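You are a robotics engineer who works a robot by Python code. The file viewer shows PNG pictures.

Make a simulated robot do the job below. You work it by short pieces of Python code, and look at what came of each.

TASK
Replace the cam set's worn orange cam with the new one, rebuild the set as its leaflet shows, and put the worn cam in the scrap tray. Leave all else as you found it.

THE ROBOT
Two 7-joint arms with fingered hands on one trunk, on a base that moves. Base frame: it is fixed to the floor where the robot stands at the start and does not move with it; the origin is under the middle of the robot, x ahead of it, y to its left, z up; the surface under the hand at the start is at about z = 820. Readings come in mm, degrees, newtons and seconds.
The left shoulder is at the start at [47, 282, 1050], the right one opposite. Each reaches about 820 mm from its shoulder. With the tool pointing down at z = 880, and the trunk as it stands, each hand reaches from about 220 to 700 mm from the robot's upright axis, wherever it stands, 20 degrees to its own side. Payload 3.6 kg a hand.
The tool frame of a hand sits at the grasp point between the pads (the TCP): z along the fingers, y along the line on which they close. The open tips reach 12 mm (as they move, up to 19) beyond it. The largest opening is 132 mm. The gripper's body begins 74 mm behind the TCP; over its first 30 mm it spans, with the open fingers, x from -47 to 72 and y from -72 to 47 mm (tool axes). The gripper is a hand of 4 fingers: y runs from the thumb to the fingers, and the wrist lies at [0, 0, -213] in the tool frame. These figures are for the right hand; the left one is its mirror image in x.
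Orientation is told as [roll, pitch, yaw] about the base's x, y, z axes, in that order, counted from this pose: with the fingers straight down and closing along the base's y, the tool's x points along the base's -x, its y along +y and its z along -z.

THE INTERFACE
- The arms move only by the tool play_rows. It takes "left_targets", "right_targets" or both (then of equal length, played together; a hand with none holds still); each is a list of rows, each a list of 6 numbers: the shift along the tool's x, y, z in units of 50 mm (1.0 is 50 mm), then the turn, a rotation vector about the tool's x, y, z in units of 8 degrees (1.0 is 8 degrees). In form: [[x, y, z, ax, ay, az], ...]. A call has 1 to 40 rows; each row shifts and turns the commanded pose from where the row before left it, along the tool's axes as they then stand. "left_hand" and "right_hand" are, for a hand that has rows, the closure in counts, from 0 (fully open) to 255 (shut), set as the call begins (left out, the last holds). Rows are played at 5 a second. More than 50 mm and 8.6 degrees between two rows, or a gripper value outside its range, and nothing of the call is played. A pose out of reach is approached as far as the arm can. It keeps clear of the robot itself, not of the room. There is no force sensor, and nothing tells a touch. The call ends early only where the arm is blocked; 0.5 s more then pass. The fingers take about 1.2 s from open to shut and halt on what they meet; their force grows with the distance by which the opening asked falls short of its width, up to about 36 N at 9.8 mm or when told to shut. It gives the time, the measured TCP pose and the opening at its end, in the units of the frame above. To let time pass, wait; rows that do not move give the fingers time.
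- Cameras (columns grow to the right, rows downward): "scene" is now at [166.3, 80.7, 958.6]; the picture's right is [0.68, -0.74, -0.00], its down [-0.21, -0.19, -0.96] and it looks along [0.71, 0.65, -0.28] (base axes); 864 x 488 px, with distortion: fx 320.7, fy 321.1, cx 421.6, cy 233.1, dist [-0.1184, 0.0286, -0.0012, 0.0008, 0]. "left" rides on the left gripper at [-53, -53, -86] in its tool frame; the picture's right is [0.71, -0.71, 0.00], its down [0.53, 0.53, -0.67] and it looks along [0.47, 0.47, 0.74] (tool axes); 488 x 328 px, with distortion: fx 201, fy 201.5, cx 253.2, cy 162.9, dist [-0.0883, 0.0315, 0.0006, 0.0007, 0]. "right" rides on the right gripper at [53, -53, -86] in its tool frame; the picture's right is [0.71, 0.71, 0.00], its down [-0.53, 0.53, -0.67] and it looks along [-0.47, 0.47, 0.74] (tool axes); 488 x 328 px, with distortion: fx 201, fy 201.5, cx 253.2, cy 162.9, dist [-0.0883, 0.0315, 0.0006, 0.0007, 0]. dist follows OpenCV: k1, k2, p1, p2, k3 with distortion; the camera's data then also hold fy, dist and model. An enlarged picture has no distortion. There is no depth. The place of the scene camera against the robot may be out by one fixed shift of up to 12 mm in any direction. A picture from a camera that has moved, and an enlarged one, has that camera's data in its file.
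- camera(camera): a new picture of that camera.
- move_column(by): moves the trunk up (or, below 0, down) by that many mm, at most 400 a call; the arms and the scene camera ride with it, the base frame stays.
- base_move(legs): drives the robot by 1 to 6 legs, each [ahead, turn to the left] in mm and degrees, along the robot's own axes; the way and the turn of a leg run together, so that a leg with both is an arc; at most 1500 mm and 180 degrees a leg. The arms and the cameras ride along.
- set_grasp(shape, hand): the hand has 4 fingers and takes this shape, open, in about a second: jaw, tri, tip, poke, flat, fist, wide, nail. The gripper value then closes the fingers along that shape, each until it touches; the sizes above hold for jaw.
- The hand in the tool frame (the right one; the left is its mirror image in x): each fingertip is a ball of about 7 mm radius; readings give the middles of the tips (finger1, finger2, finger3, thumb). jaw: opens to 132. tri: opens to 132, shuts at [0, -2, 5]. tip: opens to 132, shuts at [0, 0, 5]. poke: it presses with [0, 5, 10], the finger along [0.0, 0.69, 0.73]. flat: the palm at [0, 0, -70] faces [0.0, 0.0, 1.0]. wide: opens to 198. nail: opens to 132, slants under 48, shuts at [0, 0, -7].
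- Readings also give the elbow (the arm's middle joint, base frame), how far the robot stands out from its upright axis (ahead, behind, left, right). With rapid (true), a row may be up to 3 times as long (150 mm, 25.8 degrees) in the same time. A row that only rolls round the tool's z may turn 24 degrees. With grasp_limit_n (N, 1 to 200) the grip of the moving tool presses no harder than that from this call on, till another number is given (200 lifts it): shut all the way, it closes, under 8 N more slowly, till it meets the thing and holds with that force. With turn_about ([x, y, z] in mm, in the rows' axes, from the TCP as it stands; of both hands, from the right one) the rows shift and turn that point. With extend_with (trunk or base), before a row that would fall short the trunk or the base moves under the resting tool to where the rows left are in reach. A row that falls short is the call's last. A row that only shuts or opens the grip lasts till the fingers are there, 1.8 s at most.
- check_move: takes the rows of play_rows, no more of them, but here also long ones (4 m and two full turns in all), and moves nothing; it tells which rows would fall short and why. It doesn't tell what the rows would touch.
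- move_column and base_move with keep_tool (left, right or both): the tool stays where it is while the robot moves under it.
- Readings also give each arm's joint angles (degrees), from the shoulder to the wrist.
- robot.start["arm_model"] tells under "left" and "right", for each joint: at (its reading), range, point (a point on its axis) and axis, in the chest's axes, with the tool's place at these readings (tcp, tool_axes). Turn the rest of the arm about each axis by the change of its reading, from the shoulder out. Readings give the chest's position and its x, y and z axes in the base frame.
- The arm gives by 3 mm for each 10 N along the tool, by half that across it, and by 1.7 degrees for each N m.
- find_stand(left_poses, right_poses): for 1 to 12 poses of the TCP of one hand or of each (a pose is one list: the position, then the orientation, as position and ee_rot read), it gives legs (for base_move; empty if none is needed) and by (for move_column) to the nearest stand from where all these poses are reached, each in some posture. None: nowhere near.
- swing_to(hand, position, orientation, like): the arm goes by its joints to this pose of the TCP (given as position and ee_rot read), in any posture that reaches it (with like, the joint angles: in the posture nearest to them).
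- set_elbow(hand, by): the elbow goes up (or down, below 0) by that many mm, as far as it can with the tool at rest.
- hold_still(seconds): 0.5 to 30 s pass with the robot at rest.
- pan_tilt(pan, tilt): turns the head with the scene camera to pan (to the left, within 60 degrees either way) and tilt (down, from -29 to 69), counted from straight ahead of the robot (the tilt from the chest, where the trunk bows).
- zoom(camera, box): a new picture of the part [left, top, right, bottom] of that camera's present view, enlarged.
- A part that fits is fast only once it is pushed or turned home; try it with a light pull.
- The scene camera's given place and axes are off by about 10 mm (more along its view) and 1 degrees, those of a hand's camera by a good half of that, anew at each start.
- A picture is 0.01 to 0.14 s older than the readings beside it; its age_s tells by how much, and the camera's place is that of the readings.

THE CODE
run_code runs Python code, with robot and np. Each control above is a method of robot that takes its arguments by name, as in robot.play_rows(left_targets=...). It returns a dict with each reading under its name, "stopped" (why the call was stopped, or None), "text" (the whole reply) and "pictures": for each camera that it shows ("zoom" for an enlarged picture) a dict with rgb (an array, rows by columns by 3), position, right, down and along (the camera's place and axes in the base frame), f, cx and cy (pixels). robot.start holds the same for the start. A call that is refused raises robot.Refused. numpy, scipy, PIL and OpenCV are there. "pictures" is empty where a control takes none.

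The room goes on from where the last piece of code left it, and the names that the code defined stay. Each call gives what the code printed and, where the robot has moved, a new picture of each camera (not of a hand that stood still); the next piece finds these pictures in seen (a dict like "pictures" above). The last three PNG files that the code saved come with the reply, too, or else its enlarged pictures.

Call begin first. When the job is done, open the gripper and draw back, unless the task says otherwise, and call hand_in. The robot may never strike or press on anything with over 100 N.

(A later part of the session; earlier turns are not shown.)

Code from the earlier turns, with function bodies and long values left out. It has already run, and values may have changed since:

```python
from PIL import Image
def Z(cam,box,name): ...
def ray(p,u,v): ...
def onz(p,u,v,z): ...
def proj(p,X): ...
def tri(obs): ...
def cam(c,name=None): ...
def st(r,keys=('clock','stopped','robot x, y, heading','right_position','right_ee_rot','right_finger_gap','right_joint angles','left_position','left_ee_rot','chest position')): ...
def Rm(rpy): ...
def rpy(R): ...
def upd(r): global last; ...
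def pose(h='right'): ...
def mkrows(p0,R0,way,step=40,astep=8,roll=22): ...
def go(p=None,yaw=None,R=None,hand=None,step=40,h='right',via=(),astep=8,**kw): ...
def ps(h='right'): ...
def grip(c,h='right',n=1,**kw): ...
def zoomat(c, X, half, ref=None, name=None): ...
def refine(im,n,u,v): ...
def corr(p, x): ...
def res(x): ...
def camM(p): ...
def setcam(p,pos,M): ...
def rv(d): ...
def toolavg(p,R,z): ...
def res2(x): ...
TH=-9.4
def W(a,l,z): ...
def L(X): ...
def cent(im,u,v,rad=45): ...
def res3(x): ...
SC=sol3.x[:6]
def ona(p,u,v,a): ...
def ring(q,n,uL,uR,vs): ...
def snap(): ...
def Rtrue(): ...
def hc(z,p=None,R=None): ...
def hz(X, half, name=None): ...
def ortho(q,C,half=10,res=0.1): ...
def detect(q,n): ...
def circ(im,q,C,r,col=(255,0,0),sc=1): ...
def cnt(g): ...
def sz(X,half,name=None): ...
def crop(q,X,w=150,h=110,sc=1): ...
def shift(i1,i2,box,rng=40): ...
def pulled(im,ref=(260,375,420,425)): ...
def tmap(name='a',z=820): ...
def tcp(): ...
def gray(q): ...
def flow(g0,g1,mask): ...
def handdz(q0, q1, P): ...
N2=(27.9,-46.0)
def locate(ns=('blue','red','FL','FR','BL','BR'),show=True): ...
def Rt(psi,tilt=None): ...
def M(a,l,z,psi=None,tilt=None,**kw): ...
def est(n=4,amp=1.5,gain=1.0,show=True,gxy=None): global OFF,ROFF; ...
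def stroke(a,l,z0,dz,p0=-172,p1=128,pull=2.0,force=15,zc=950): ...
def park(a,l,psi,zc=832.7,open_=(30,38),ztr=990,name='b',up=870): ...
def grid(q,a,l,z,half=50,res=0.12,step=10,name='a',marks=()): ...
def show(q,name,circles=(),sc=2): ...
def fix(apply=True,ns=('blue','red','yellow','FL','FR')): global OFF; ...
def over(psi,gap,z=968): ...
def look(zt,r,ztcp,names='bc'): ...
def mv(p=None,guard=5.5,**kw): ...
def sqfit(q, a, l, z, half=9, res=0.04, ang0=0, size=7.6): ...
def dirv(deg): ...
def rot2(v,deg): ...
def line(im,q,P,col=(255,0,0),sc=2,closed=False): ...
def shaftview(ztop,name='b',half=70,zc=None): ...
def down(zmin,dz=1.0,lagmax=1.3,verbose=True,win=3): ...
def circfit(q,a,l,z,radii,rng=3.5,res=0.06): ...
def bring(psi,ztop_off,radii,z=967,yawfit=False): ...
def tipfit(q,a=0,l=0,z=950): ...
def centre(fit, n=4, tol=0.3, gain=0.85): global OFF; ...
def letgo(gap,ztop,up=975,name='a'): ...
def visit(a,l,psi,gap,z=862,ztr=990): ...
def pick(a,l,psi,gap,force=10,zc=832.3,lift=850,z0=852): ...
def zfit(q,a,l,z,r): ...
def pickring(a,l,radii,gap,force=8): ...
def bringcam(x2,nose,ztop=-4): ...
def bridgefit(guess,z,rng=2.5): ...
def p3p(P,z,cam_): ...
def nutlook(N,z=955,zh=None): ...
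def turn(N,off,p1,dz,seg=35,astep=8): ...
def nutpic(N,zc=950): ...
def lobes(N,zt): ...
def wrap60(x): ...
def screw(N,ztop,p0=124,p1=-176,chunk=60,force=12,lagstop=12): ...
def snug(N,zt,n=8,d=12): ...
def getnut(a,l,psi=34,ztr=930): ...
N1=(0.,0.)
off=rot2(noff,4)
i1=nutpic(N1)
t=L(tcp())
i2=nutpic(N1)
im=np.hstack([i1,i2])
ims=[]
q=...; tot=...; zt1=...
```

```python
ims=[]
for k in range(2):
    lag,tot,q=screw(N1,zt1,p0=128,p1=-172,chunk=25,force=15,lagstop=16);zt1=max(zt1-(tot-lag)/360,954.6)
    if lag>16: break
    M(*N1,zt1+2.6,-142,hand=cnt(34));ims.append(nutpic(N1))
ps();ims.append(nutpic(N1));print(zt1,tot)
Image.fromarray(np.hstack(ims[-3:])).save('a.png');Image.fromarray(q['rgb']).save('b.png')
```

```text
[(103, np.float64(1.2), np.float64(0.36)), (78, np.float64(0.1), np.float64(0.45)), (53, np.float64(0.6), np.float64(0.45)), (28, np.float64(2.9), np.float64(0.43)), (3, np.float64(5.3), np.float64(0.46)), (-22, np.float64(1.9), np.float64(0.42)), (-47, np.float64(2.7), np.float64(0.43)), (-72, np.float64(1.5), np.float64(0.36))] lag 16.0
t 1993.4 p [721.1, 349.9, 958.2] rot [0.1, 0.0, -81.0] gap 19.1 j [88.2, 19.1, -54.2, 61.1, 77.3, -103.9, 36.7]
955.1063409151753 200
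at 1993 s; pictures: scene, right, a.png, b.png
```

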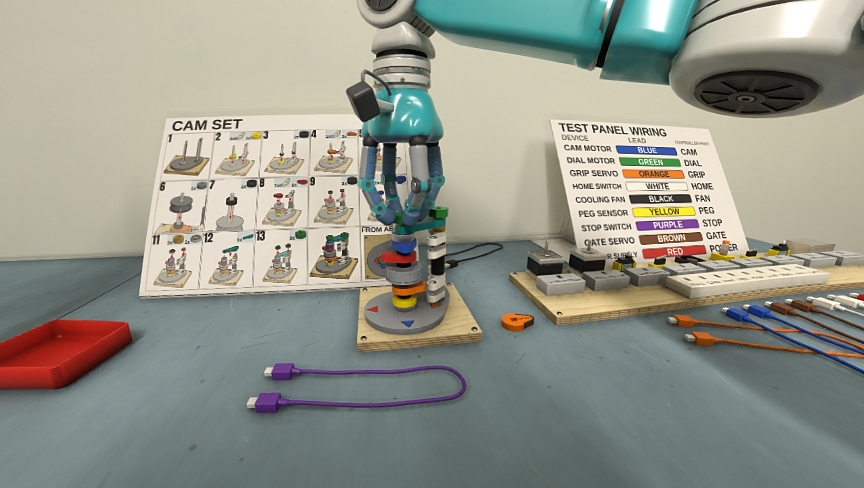

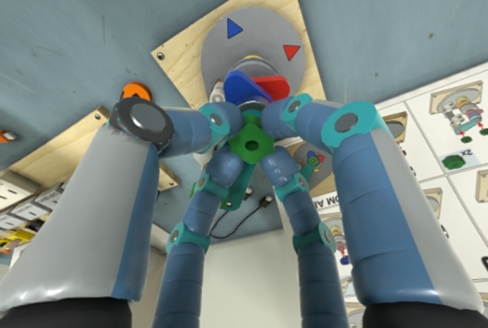

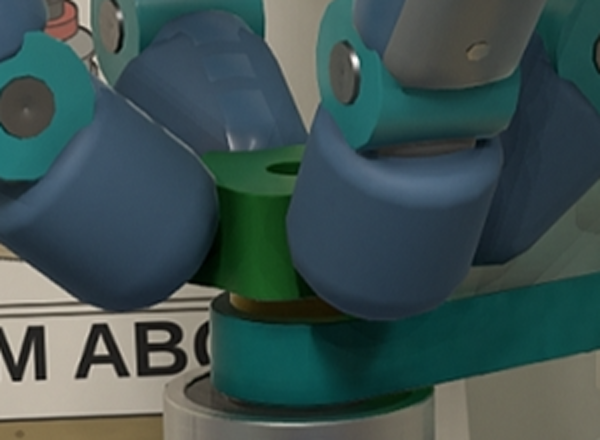

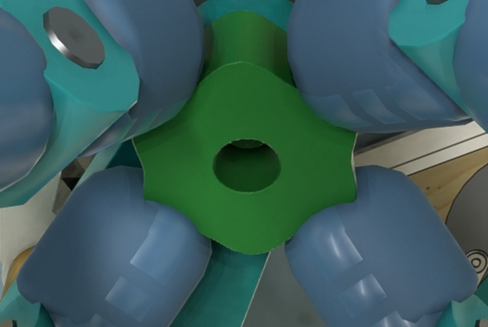

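```python
q=snug(N1,955.1,n=8);Image.fromarray(q['rgb']).save('b.png');ps();Image.fromarray(nutpic(N1)).save('a.png')
```

```text
nut turned by [(-84, -5.6, 0.27, -92.8), (-96, 9.1, 0.58, -104.9), (-108, 2.1, 0.48, -116.9), (-120, 3.5, 0.54, -128.7)]
t 2000.1 p [722.9, 350.6, 958.4] rot [0.2, 0.2, -128.7] gap 19.4 j [86.8, 18.1, -51.7, 61.0, 74.4, -105.1, 84.0]
at 2000 s; pictures: scene, right, b.png, a.png
```

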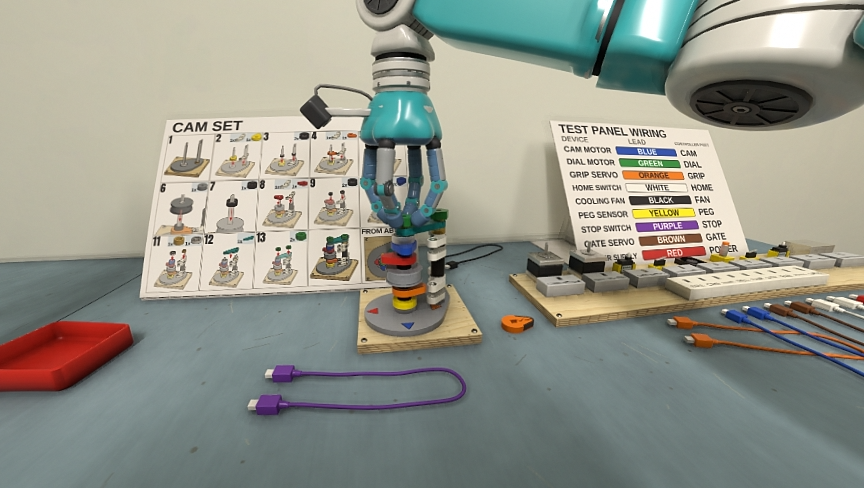

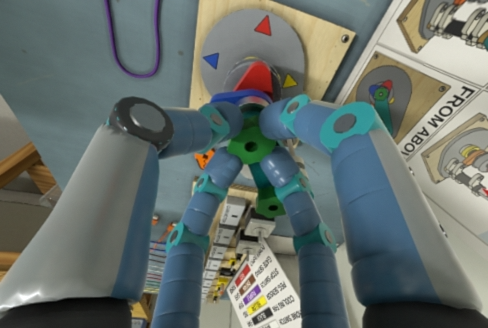

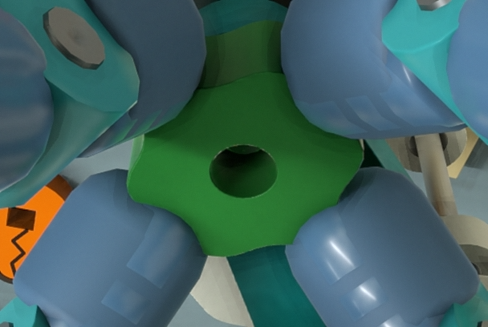

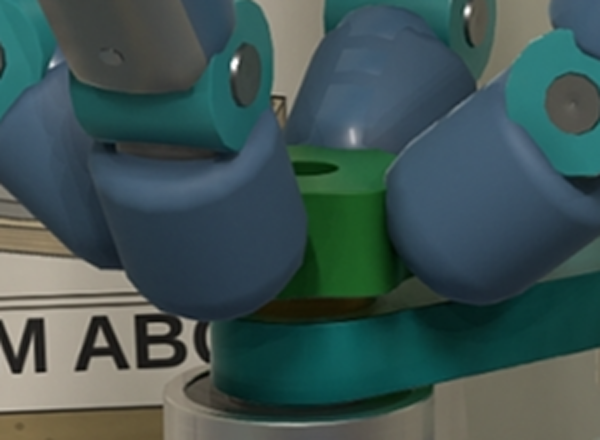

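```python
grip(cnt(35),n=2);M(*N1,965,step=3);M(*N1,985)
r=upd(robot.set_elbow(hand='right',by=50));print(r['right_elbow'],r['right_joint angles'])
est(6)
def checkturn(N,zt,p0=-20,d=45):
    M(*N,975,p0,hand=cnt(35));M(*N,zt+8,step=5);est(gain=0.8,gxy=0.5,show=False);M(*N,zt+8)
    a0=lobes(N,zt)
    M(*N,zt+2.8,step=2,settle=2);grip(255,grasp_limit_n=15);grip(255,n=1)
    turn(N,np.zeros(2),p0-d,0,astep=4);grip(cnt(35),n=2);M(*N,zt+8,step=2);M(*N,zt+8,p0,settle=2)
    a1=lobes(N,zt);print('nut turned',-wrap60(a1[0]-a0[0]),a0[:2],a1[:2]);M(*N,985)
    return np.hstack([a0[3]['rgb'],a1[3]['rgb']])
i1=checkturn(N1,955.1,d=28);i2=checkturn(N2,955.1,d=28)
Image.fromarray(np.vstack([i1,i2])).save('a.png');sz(W(15,-25,940),72,'c');
```

```text
[499.9, 161.3, 1170.1] [99.7, 24.2, -72.4, 60.6, 96.7, -95.0, 85.6]
est [-0.27  0.3   0.36  0.05 -0.3   0.17]
nut turned 1.4084461761915676 (np.float64(29.686618455281636), np.float64(0.8661538142945107)) (np.float64(28.278172279090068), np.float64(0.866810577924652))
nut turned 0.25099329982538165 (np.float64(37.53372812418044), np.float64(0.8675680695891613)) (np.float64(37.28273482435506), np.float64(0.8631512891630473))
at 2037 s; pictures: scene, right, a.png, c.png
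```

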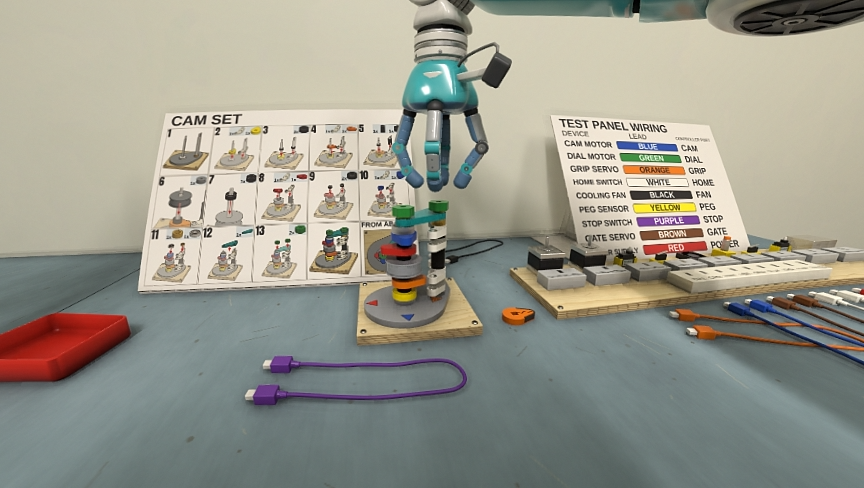

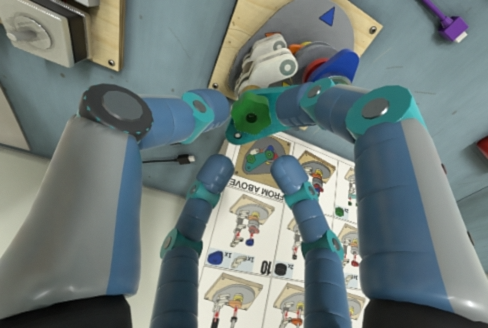

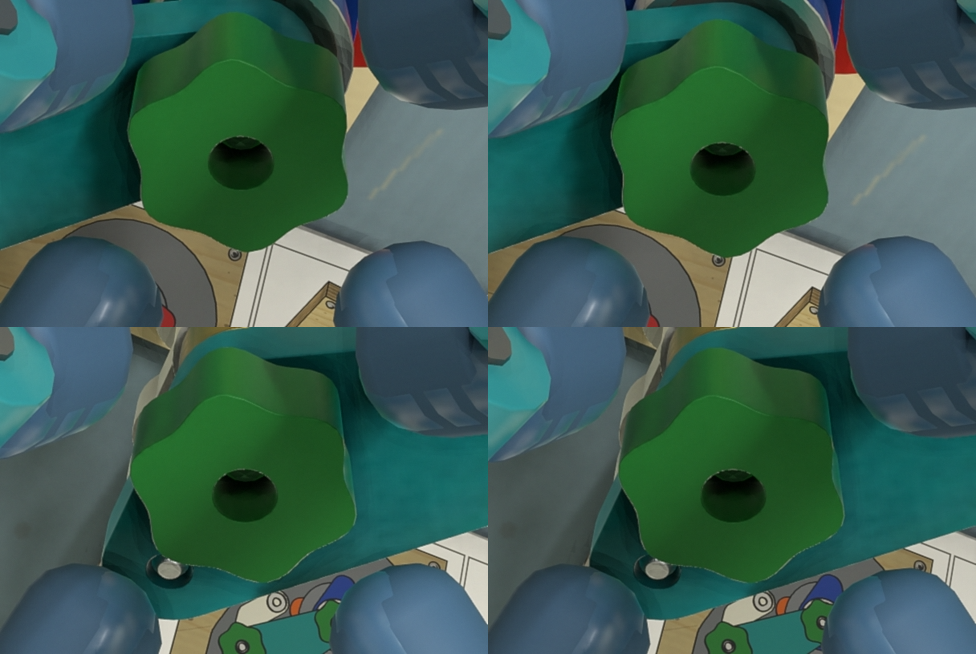

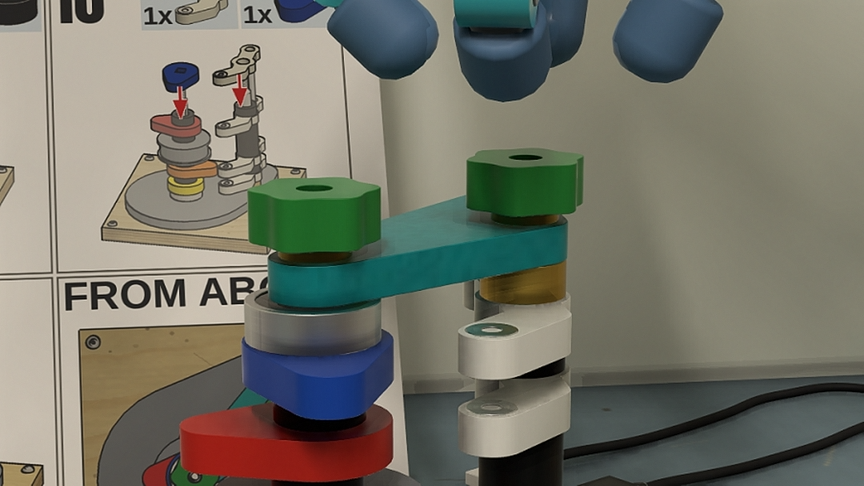

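```python
r=robot.camera(camera='scene')
print(r['text'])
from PIL import Image
Image.fromarray(r['pictures']['scene']['rgb']).resize((1728,976),Image.LANCZOS).save('scene_now.png')
```

```text
taken
at 2037 s; pictures: scene_now.png
```

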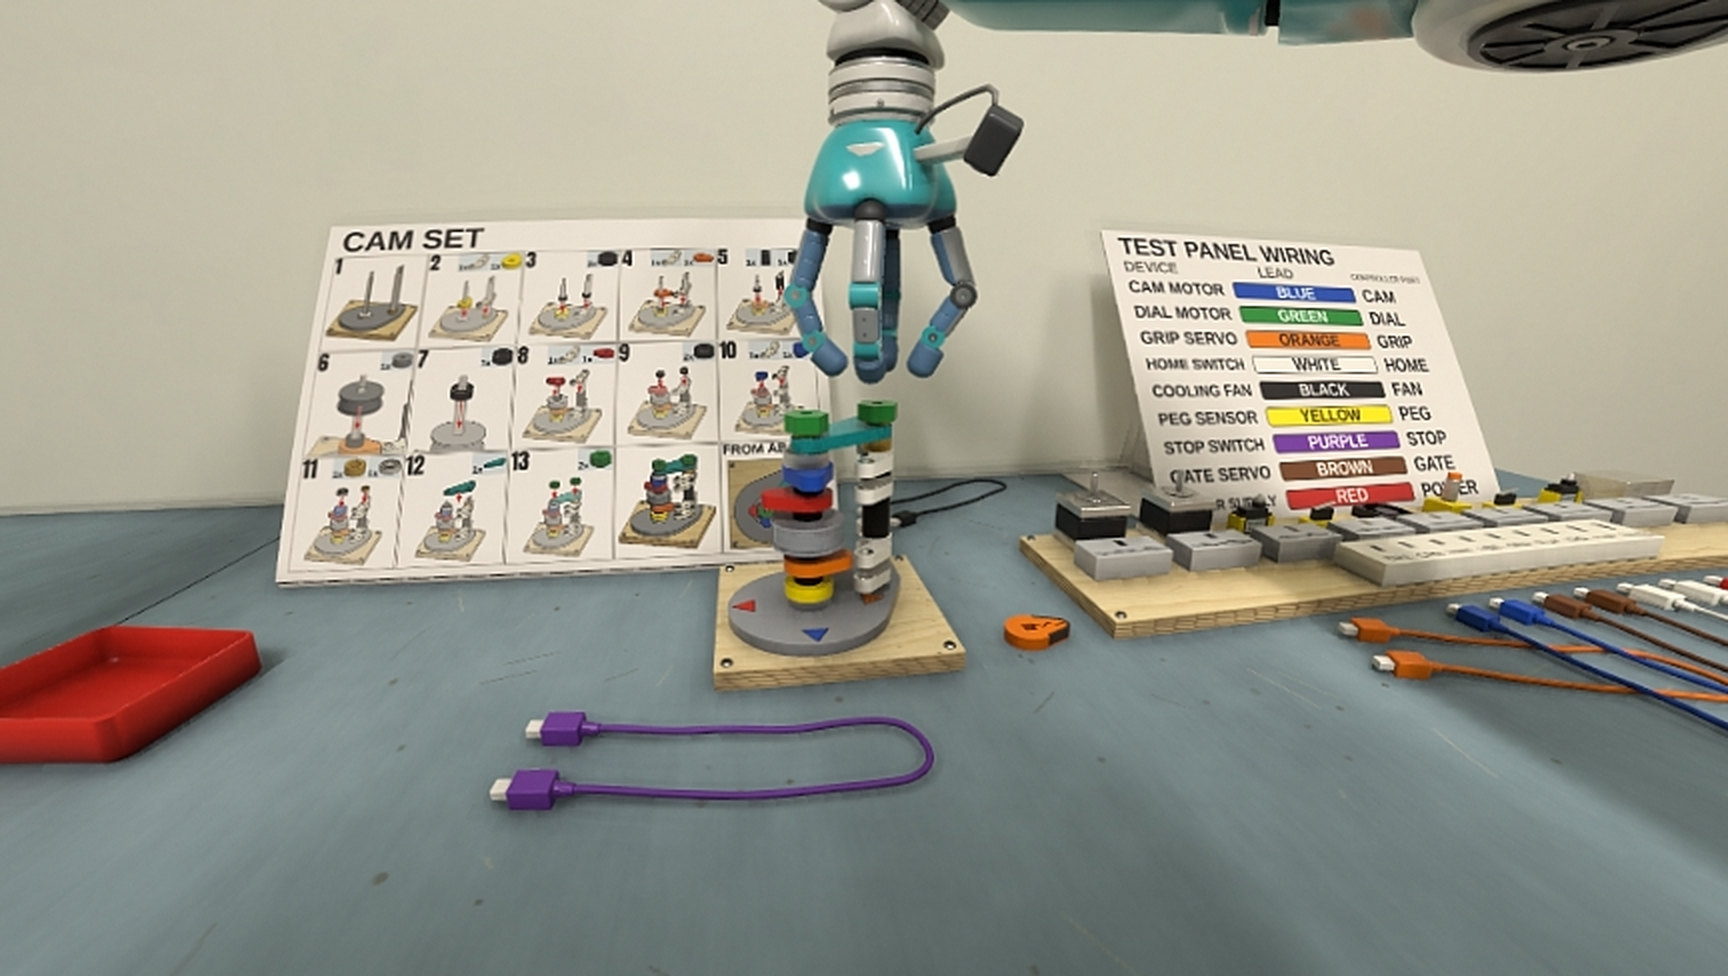

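```python
r=upd(robot.pan_tilt(pan=35,tilt=20))
print(r['text'])
p=cam('scene')
Image.fromarray(p['rgb']).resize((1728,976),Image.LANCZOS).save('scene_left.png')
q=sz(W(-30,365,830),110,'tray')
```

```text
clock: 2039.0
left_position: [567.1, 842.3, 1087.5]
left_ee_rot: [0.0, 0.2, -10.6]
left_finger_gap: 132.2
left_shape: jaw
left_fingertips: [[-72.9, -0.8, 5.7], [-0.4, 74.4, 5.5], [72.7, -0.1, 5.1], [-0.3, -72.5, 5.3]]
left_joint angles: [8.9, 114.9, 20.4, 117.7, -55.3, 99.5, -53.4]
left_elbow: [355.9, 1032.3, 1239.3]
right_position: [742.0, 298.5, 985.0]
right_ee_rot: [0.2, -0.2, -29.4]
right_finger_gap: 35.6
right_shape: jaw
right_fingertips: [[24.9, 0.7, 4.9], [0.3, 25.7, 5.1], [-24.1, 0.3, 5.4], [0.6, -23.6, 4.9]]
right_joint angles: [96.1, 26.3, -65.4, 55.7, 89.9, -99.5, -22.2]
right_elbow: [500.7, 148.4, 1146.3]
trunk travel left (down, up): [-372.0, 303.0]
robot x, y, heading: [194.4, 491.5, -10.8]
stands out: [630.0, 261.0, 637.0, 358.0]
chest position: [206.9, 490.5, 1093.8]
chest axes: [[0.9813, -0.1852, -0.0516], [0.1855, 0.9826, -0.0001], [0.0507, -0.0095, 0.9987]]
head pan, tilt: [35.0, 19.9]
at 2039 s; pictures: scene, scene_left.png, tray.png
```

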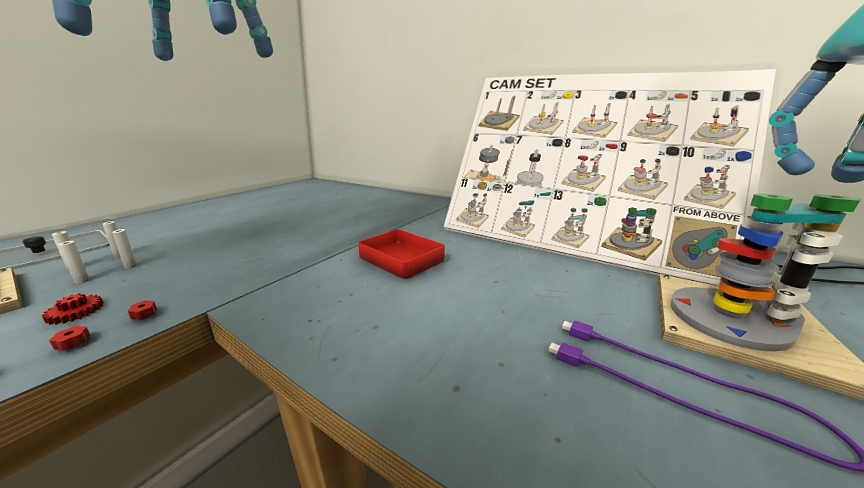

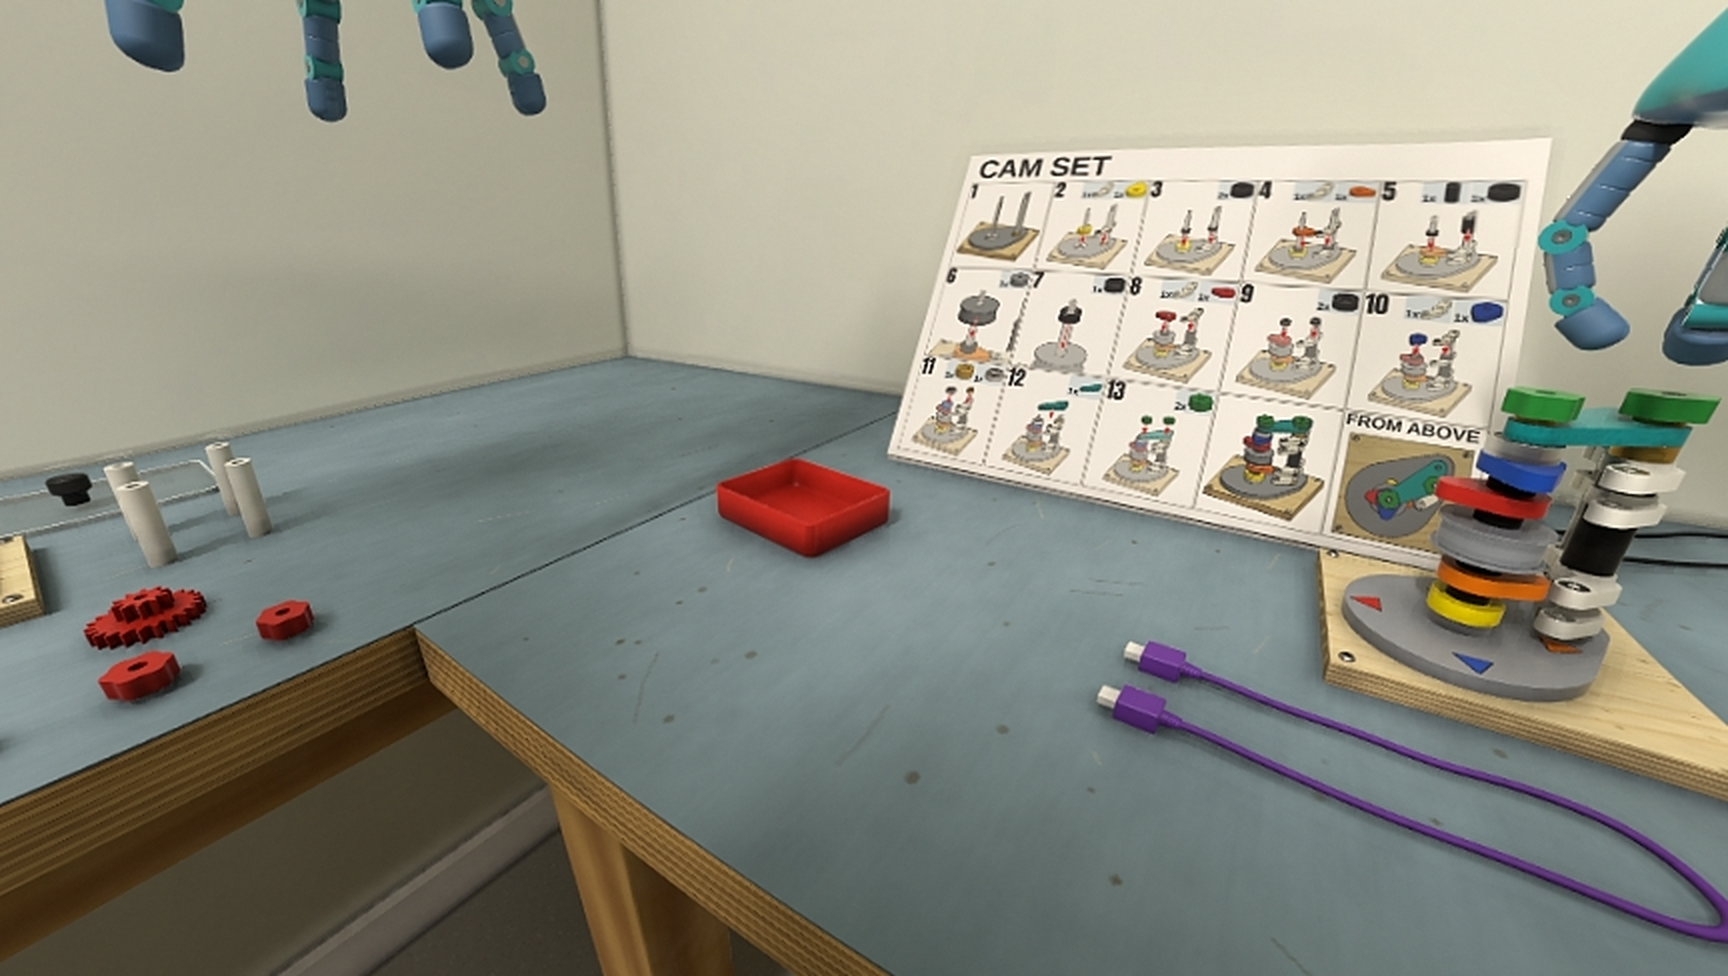

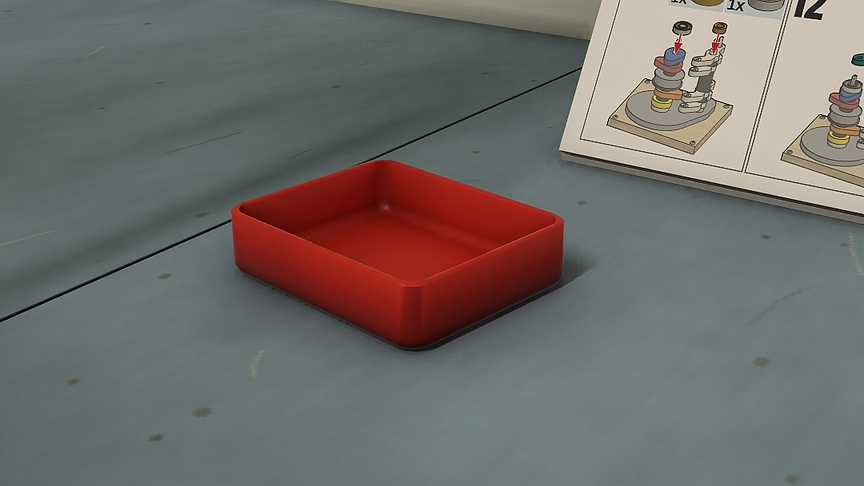

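```python
qT=q
for nm,(u,v,z) in dict(near_b=(415,349,820),left_b=(236,272,820),right_b=(563,281,820)).items():
    print(nm,L(onz(q,u,v,z)).round(1))
for z in (844,847,850):
    print(z,[L(onz(q,u,v,z)).round(1)[:2] for u,v in [(412,288),(231,209),(382,159),(565,219)]])
robot.pan_tilt(pan=60,tilt=15)
p=cam('scene');Image.fromarray(p['rgb']).resize((1728,976),Image.LANCZOS).save('s_l60.png')
robot.pan_tilt(pan=-55,tilt=15)
p=cam('scene');Image.fromarray(p['rgb']).resize((1728,976),Image.LANCZOS).save('s_r60.png')
r=upd(robot.pan_tilt(pan=-8,tilt=15))
```

```text
near_b [-85.9 332.4 820. ]
left_b [-75.6 422.1 820. ]
right_b [-14.7 318.7 820. ]
844 [array([-90., 330.]), array([-74., 424.]), array([ -0.6, 412.2]), array([-14.2, 319. ])]
847 [array([-95. , 326.2]), array([-79.3, 418.5]), array([ -7.2, 406.9]), array([-20.5, 315.4])]
850 [array([-100. ,  322.4]), array([-84.5, 413. ]), array([-13.8, 401.6]), array([-26.9, 311.8])]
at 2044 s; pictures: scene, s_l60.png, s_r60.png
```

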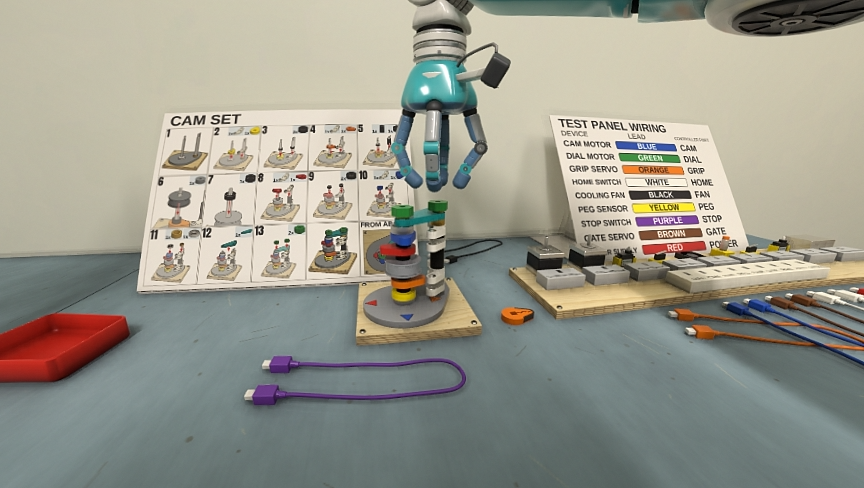

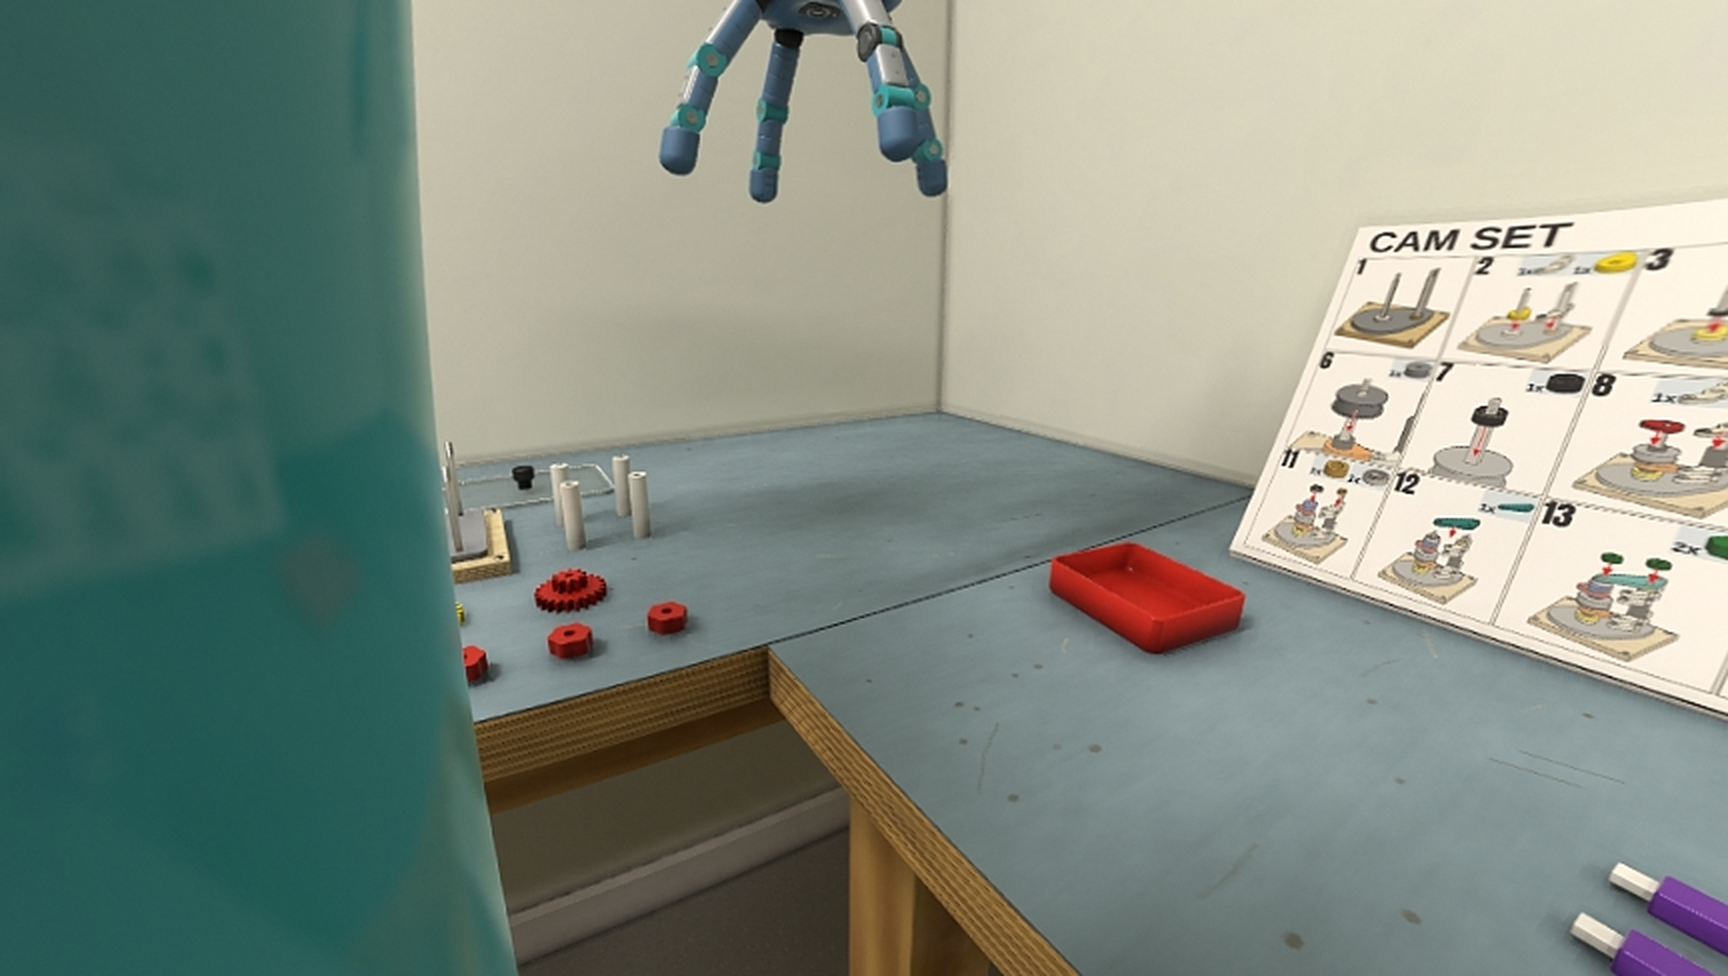

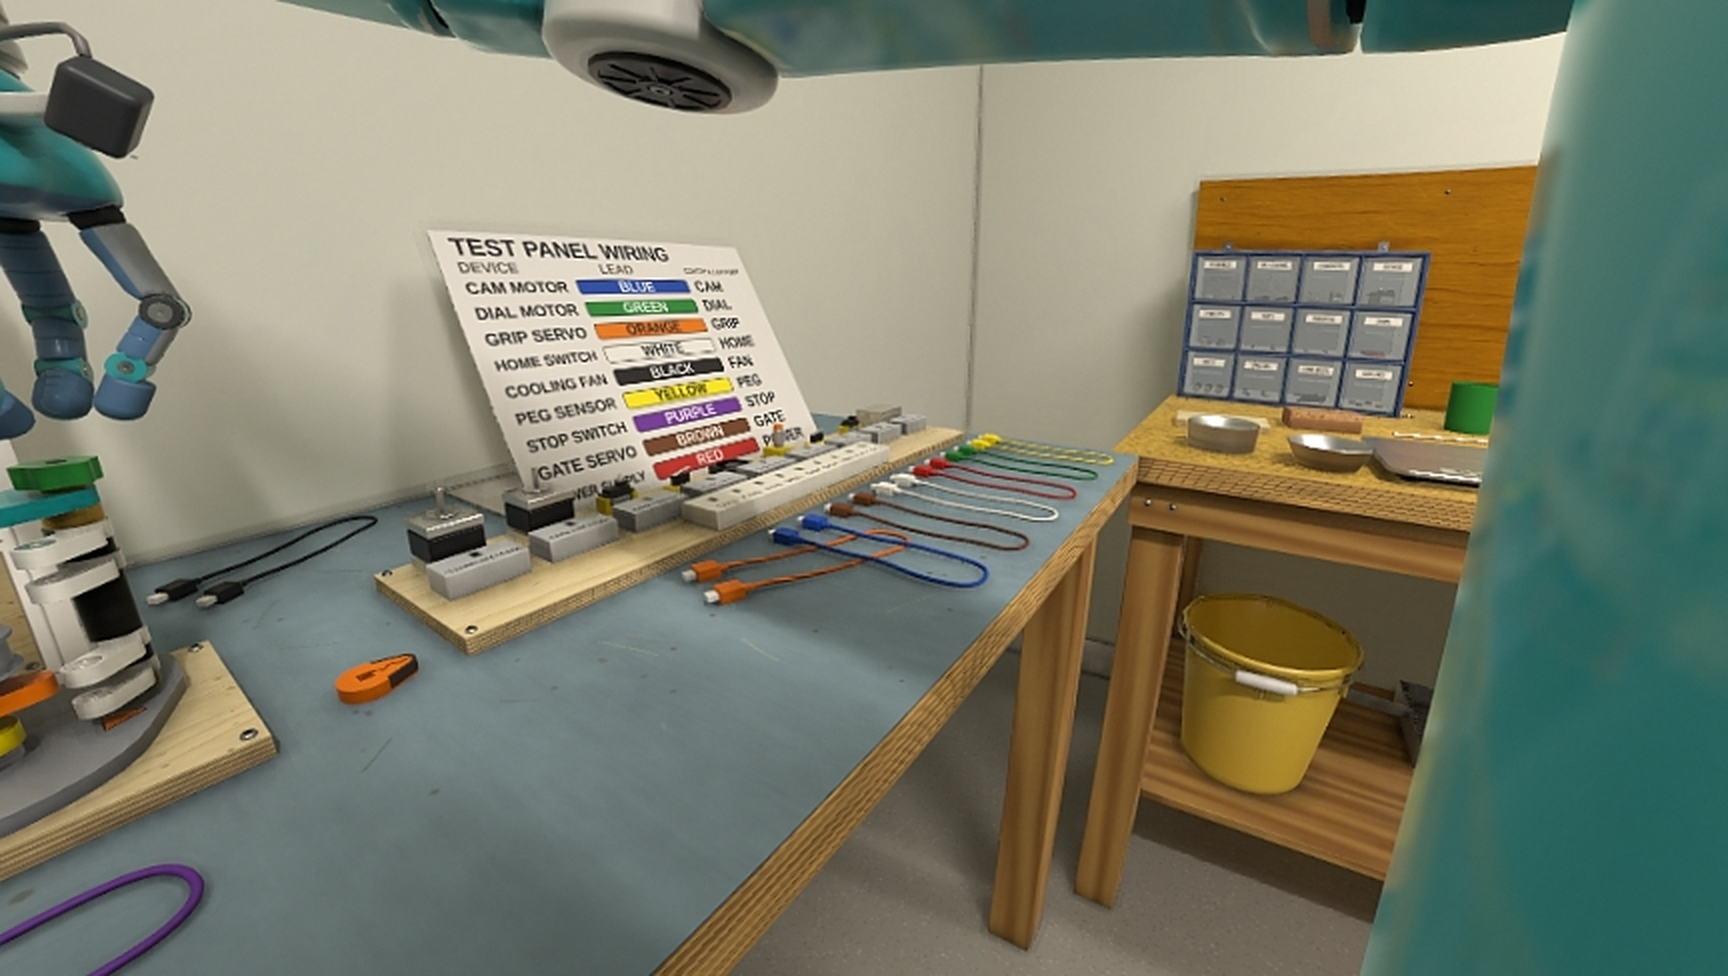

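```python
M(27.9,-46,1000,-20)
M(-30,-128,1000,-45,hand=cnt(44))
M(-30,-128,880,step=25);est(4)
q=hz(W(-30,-128,828),60,'a')
grid(q,-30,-128,828,half=45,res=0.12,name='b')
ps()
```

```text
est [-0.45 -0.22  0.15  0.03 -0.35  0.05]
t 2050.2 p [670.2, 227.1, 879.0] rot [0.3, -0.2, -54.4] gap 44.7 j [78.1, 43.4, -65.5, 86.8, 84.4, -91.9, 11.5]
at 2050 s; pictures: scene, right, a.png, b.png
```

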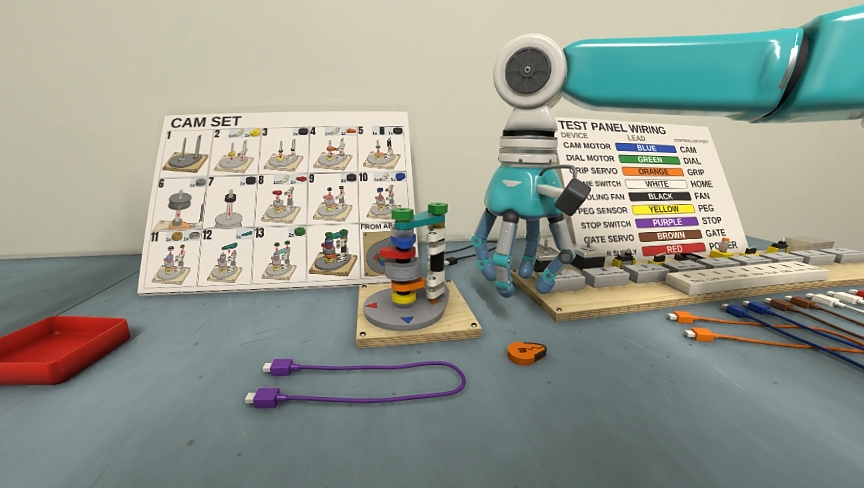

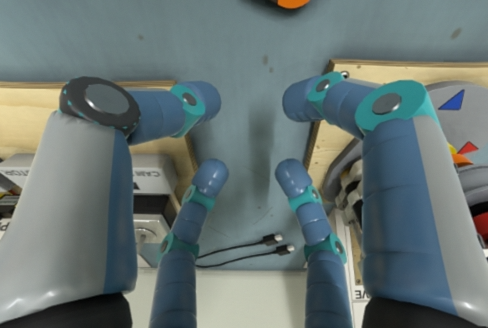

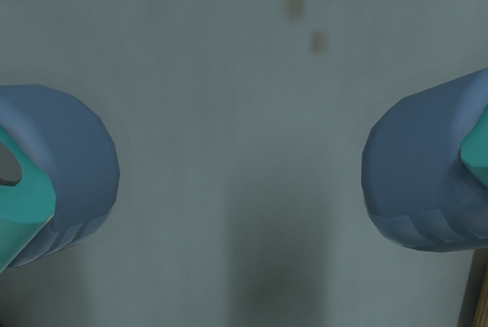

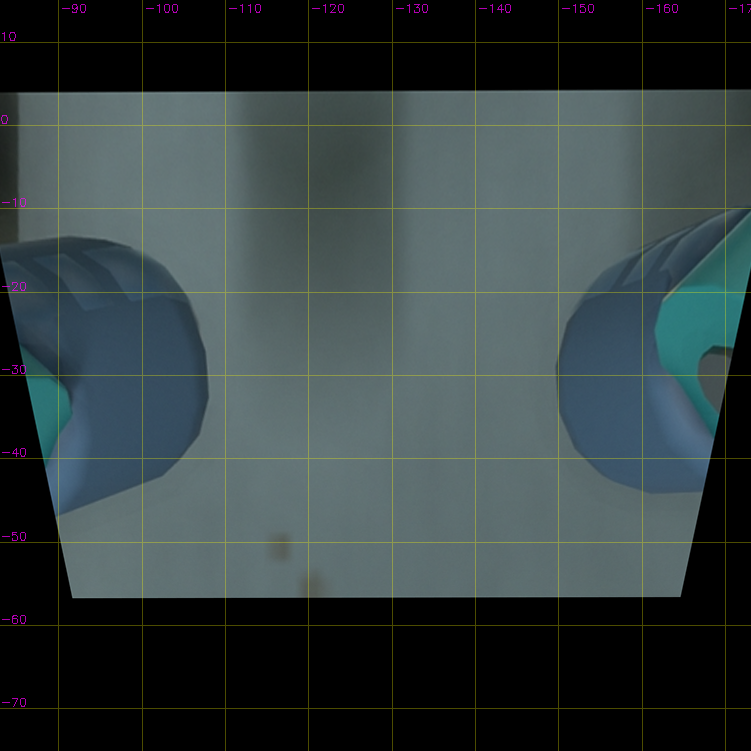

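```python
p=corr(cam('scene'),SC)
X=onz(p,524,349,828);print(L(X))
q1=sz(X,45,'a')
upd(robot.hold_still(seconds=2))
q2=sz(X,45,'b')
print(np.abs(q1['rgb'].astype(int)-q2['rgb']).mean())
a_,l_,_=L(X)
grid(q2,a_,l_,828,half=45,res=0.12,name='c')
```

```text
[ -96.13 -111.42  828.  ]
1.154630582228319
at 2052 s; pictures: scene, a.png, b.png, c.png
```

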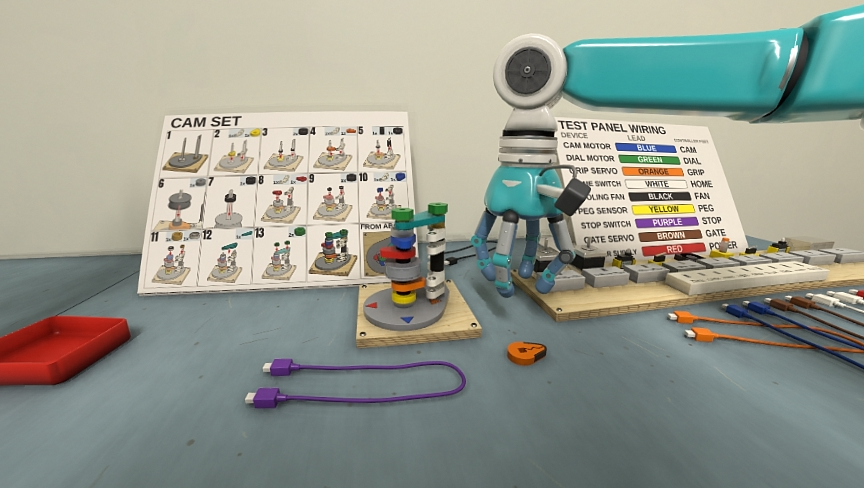

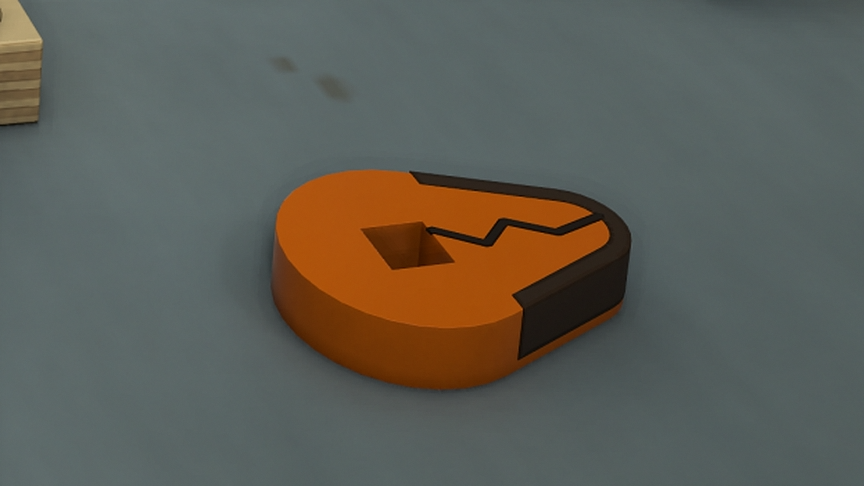

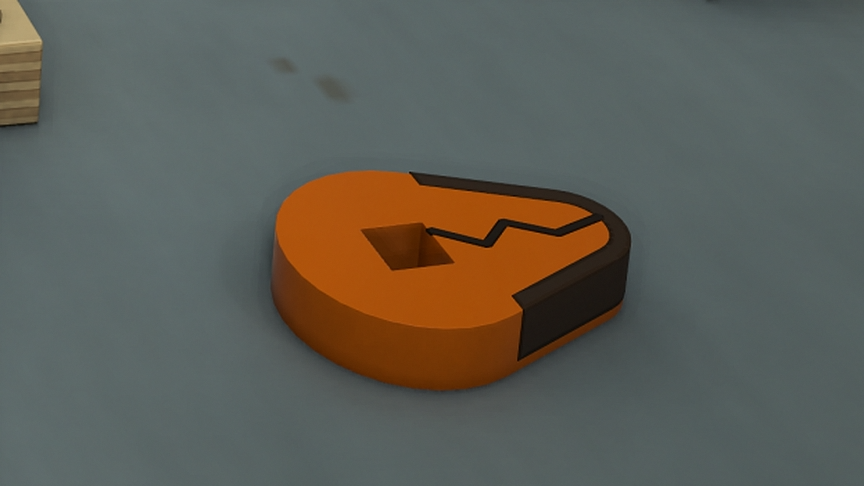

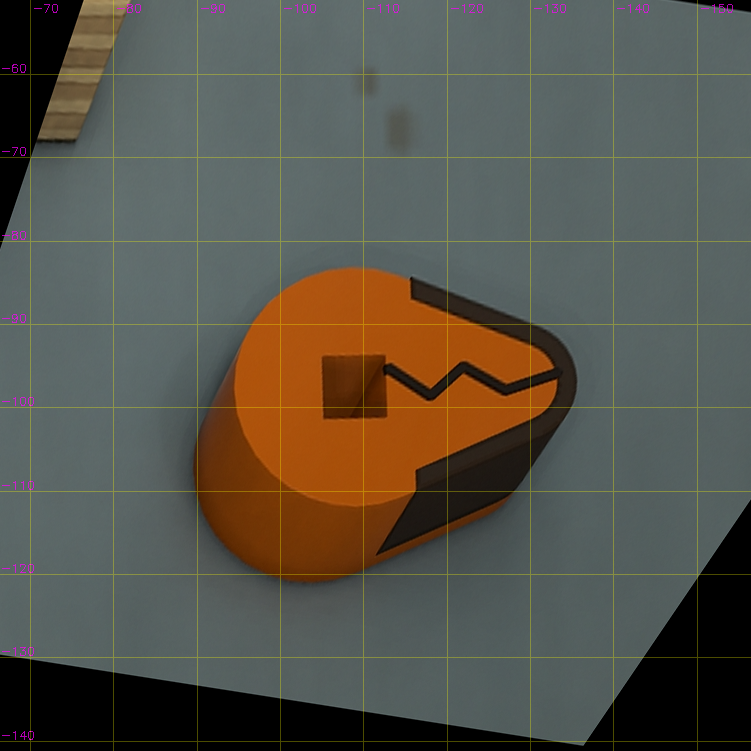

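```python
M(-97.5,-109,880,-45,step=20);M(-97.5,-109,866,step=8);est(4);M(-97.5,-109,862,settle=2)
q=hz(W(-97.5,-109,828),60,'a')
grid(q,-97.5,-109,828,half=35,res=0.1,name='b')
x,im=sqfit(q,-97.5,-109,828);print(x)
ps()
```

```text
est [-0.13  1.58 -0.69  0.08  0.06  0.2 ]
[ -97.2  -107.98    1.73    7.6 ]
t 2057.5 p [607.9, 256.3, 862.9] rot [-0.5, -0.2, -54.6] gap 44.7 j [75.8, 46.2, -67.4, 103.2, 84.0, -91.0, 25.3]
at 2058 s; pictures: scene, right, a.png, b.png
```

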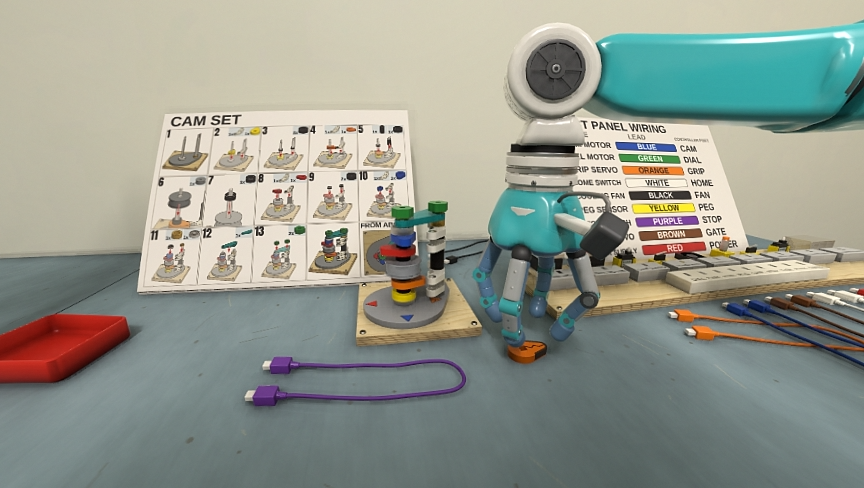

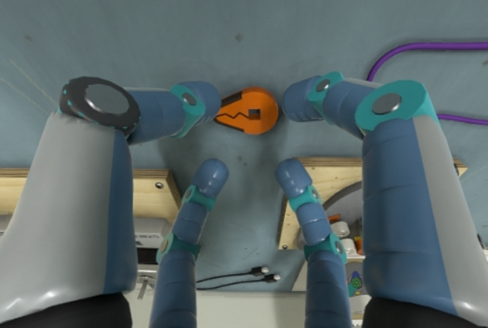

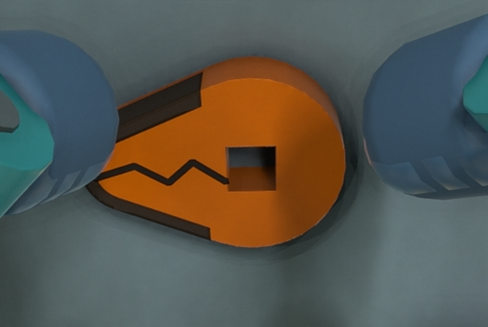

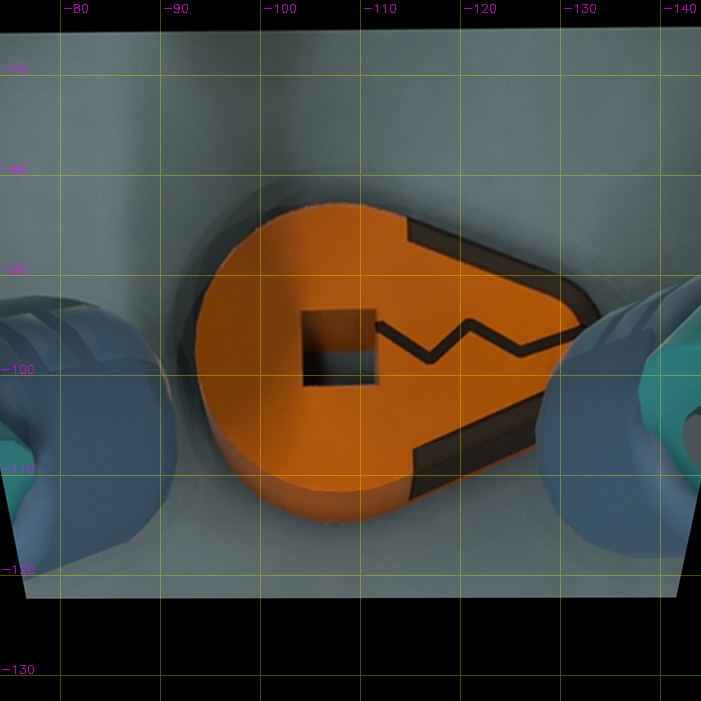

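```python
pick(-97.2,-108.3,-43.3,42,lift=870)
q=hz(tcp()+[0,0,-5],60,'a')
for psi in (-45,0,45):
    T=[list(W(-45,371,z))+[0,0,TH+psi] for z in (880,836)]
    print(psi,robot.find_stand(right_poses=T)['text'][:300])
T=[list(W(-45,371,z))+[0,0,TH+45] for z in (900,836)]+[list(W(-195,110,z))+[0,0,TH+45] for z in (900,833)]
print(robot.find_stand(left_poses=T)['text'][:300])
```

```text
z 831.9 gap 26.3 26.0 [[19.1, 0.6, 5.6], [-0.5, 18.9, 4.9], [-19.8, -0.7, 5.7], [0.2, -19.7, 4.9]]
-45 legs: [[0.0, 63.4], [167.7, 0.0], [0.0, -33.4]]
by: 0.0
0 legs: [[0.0, 63.4], [167.7, 0.0], [0.0, -33.4]]
by: 0.0
45 legs: [[0.0, 63.4], [167.7, 0.0], [0.0, -33.4]]
by: 0.0
legs: []
by: 0.0
at 2067 s; pictures: scene, right, a.png
```

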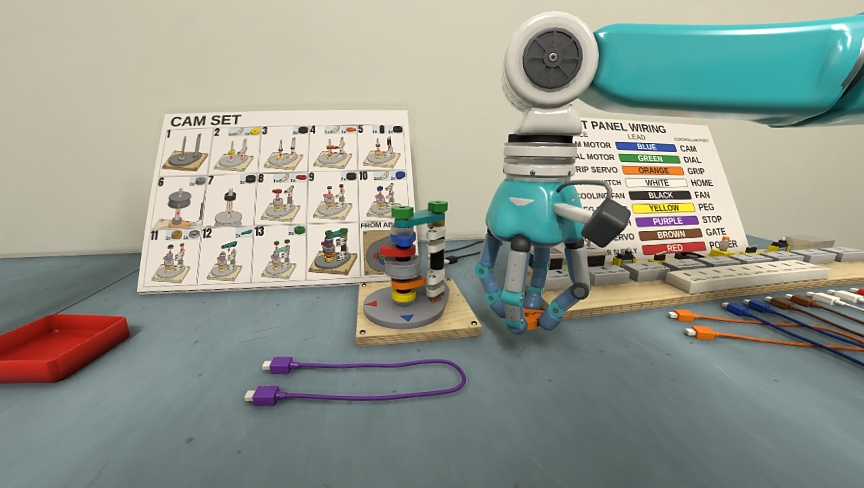

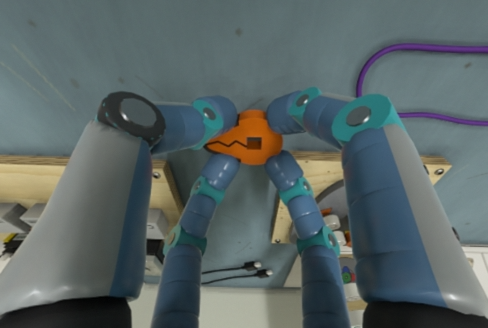

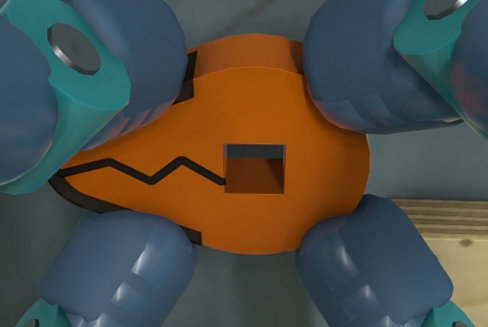

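```python
M(-195,-108,885,-45,step=20)
M(-195,110,885,-45,step=25)
q=park(-195,110,-45,ztr=870,name='a',up=866)
grid(q,-195,110,828,half=35,res=0.1,name='b')
x,im=sqfit(q,-195,110,828);print(x);HX=x
ps()
```

```text
est [ 2.06  0.19  0.7  -0.42  0.07  0.1 ]
[-194.24  110.04    0.      7.68]
t 2081.8 p [546.8, 488.9, 865.7] rot [0.1, 0.0, -54.4] gap 38.2 j [86.3, 12.2, -71.4, 94.6, 82.3, -92.4, 51.7]
at 2082 s; pictures: scene, right, a.png, b.png
```

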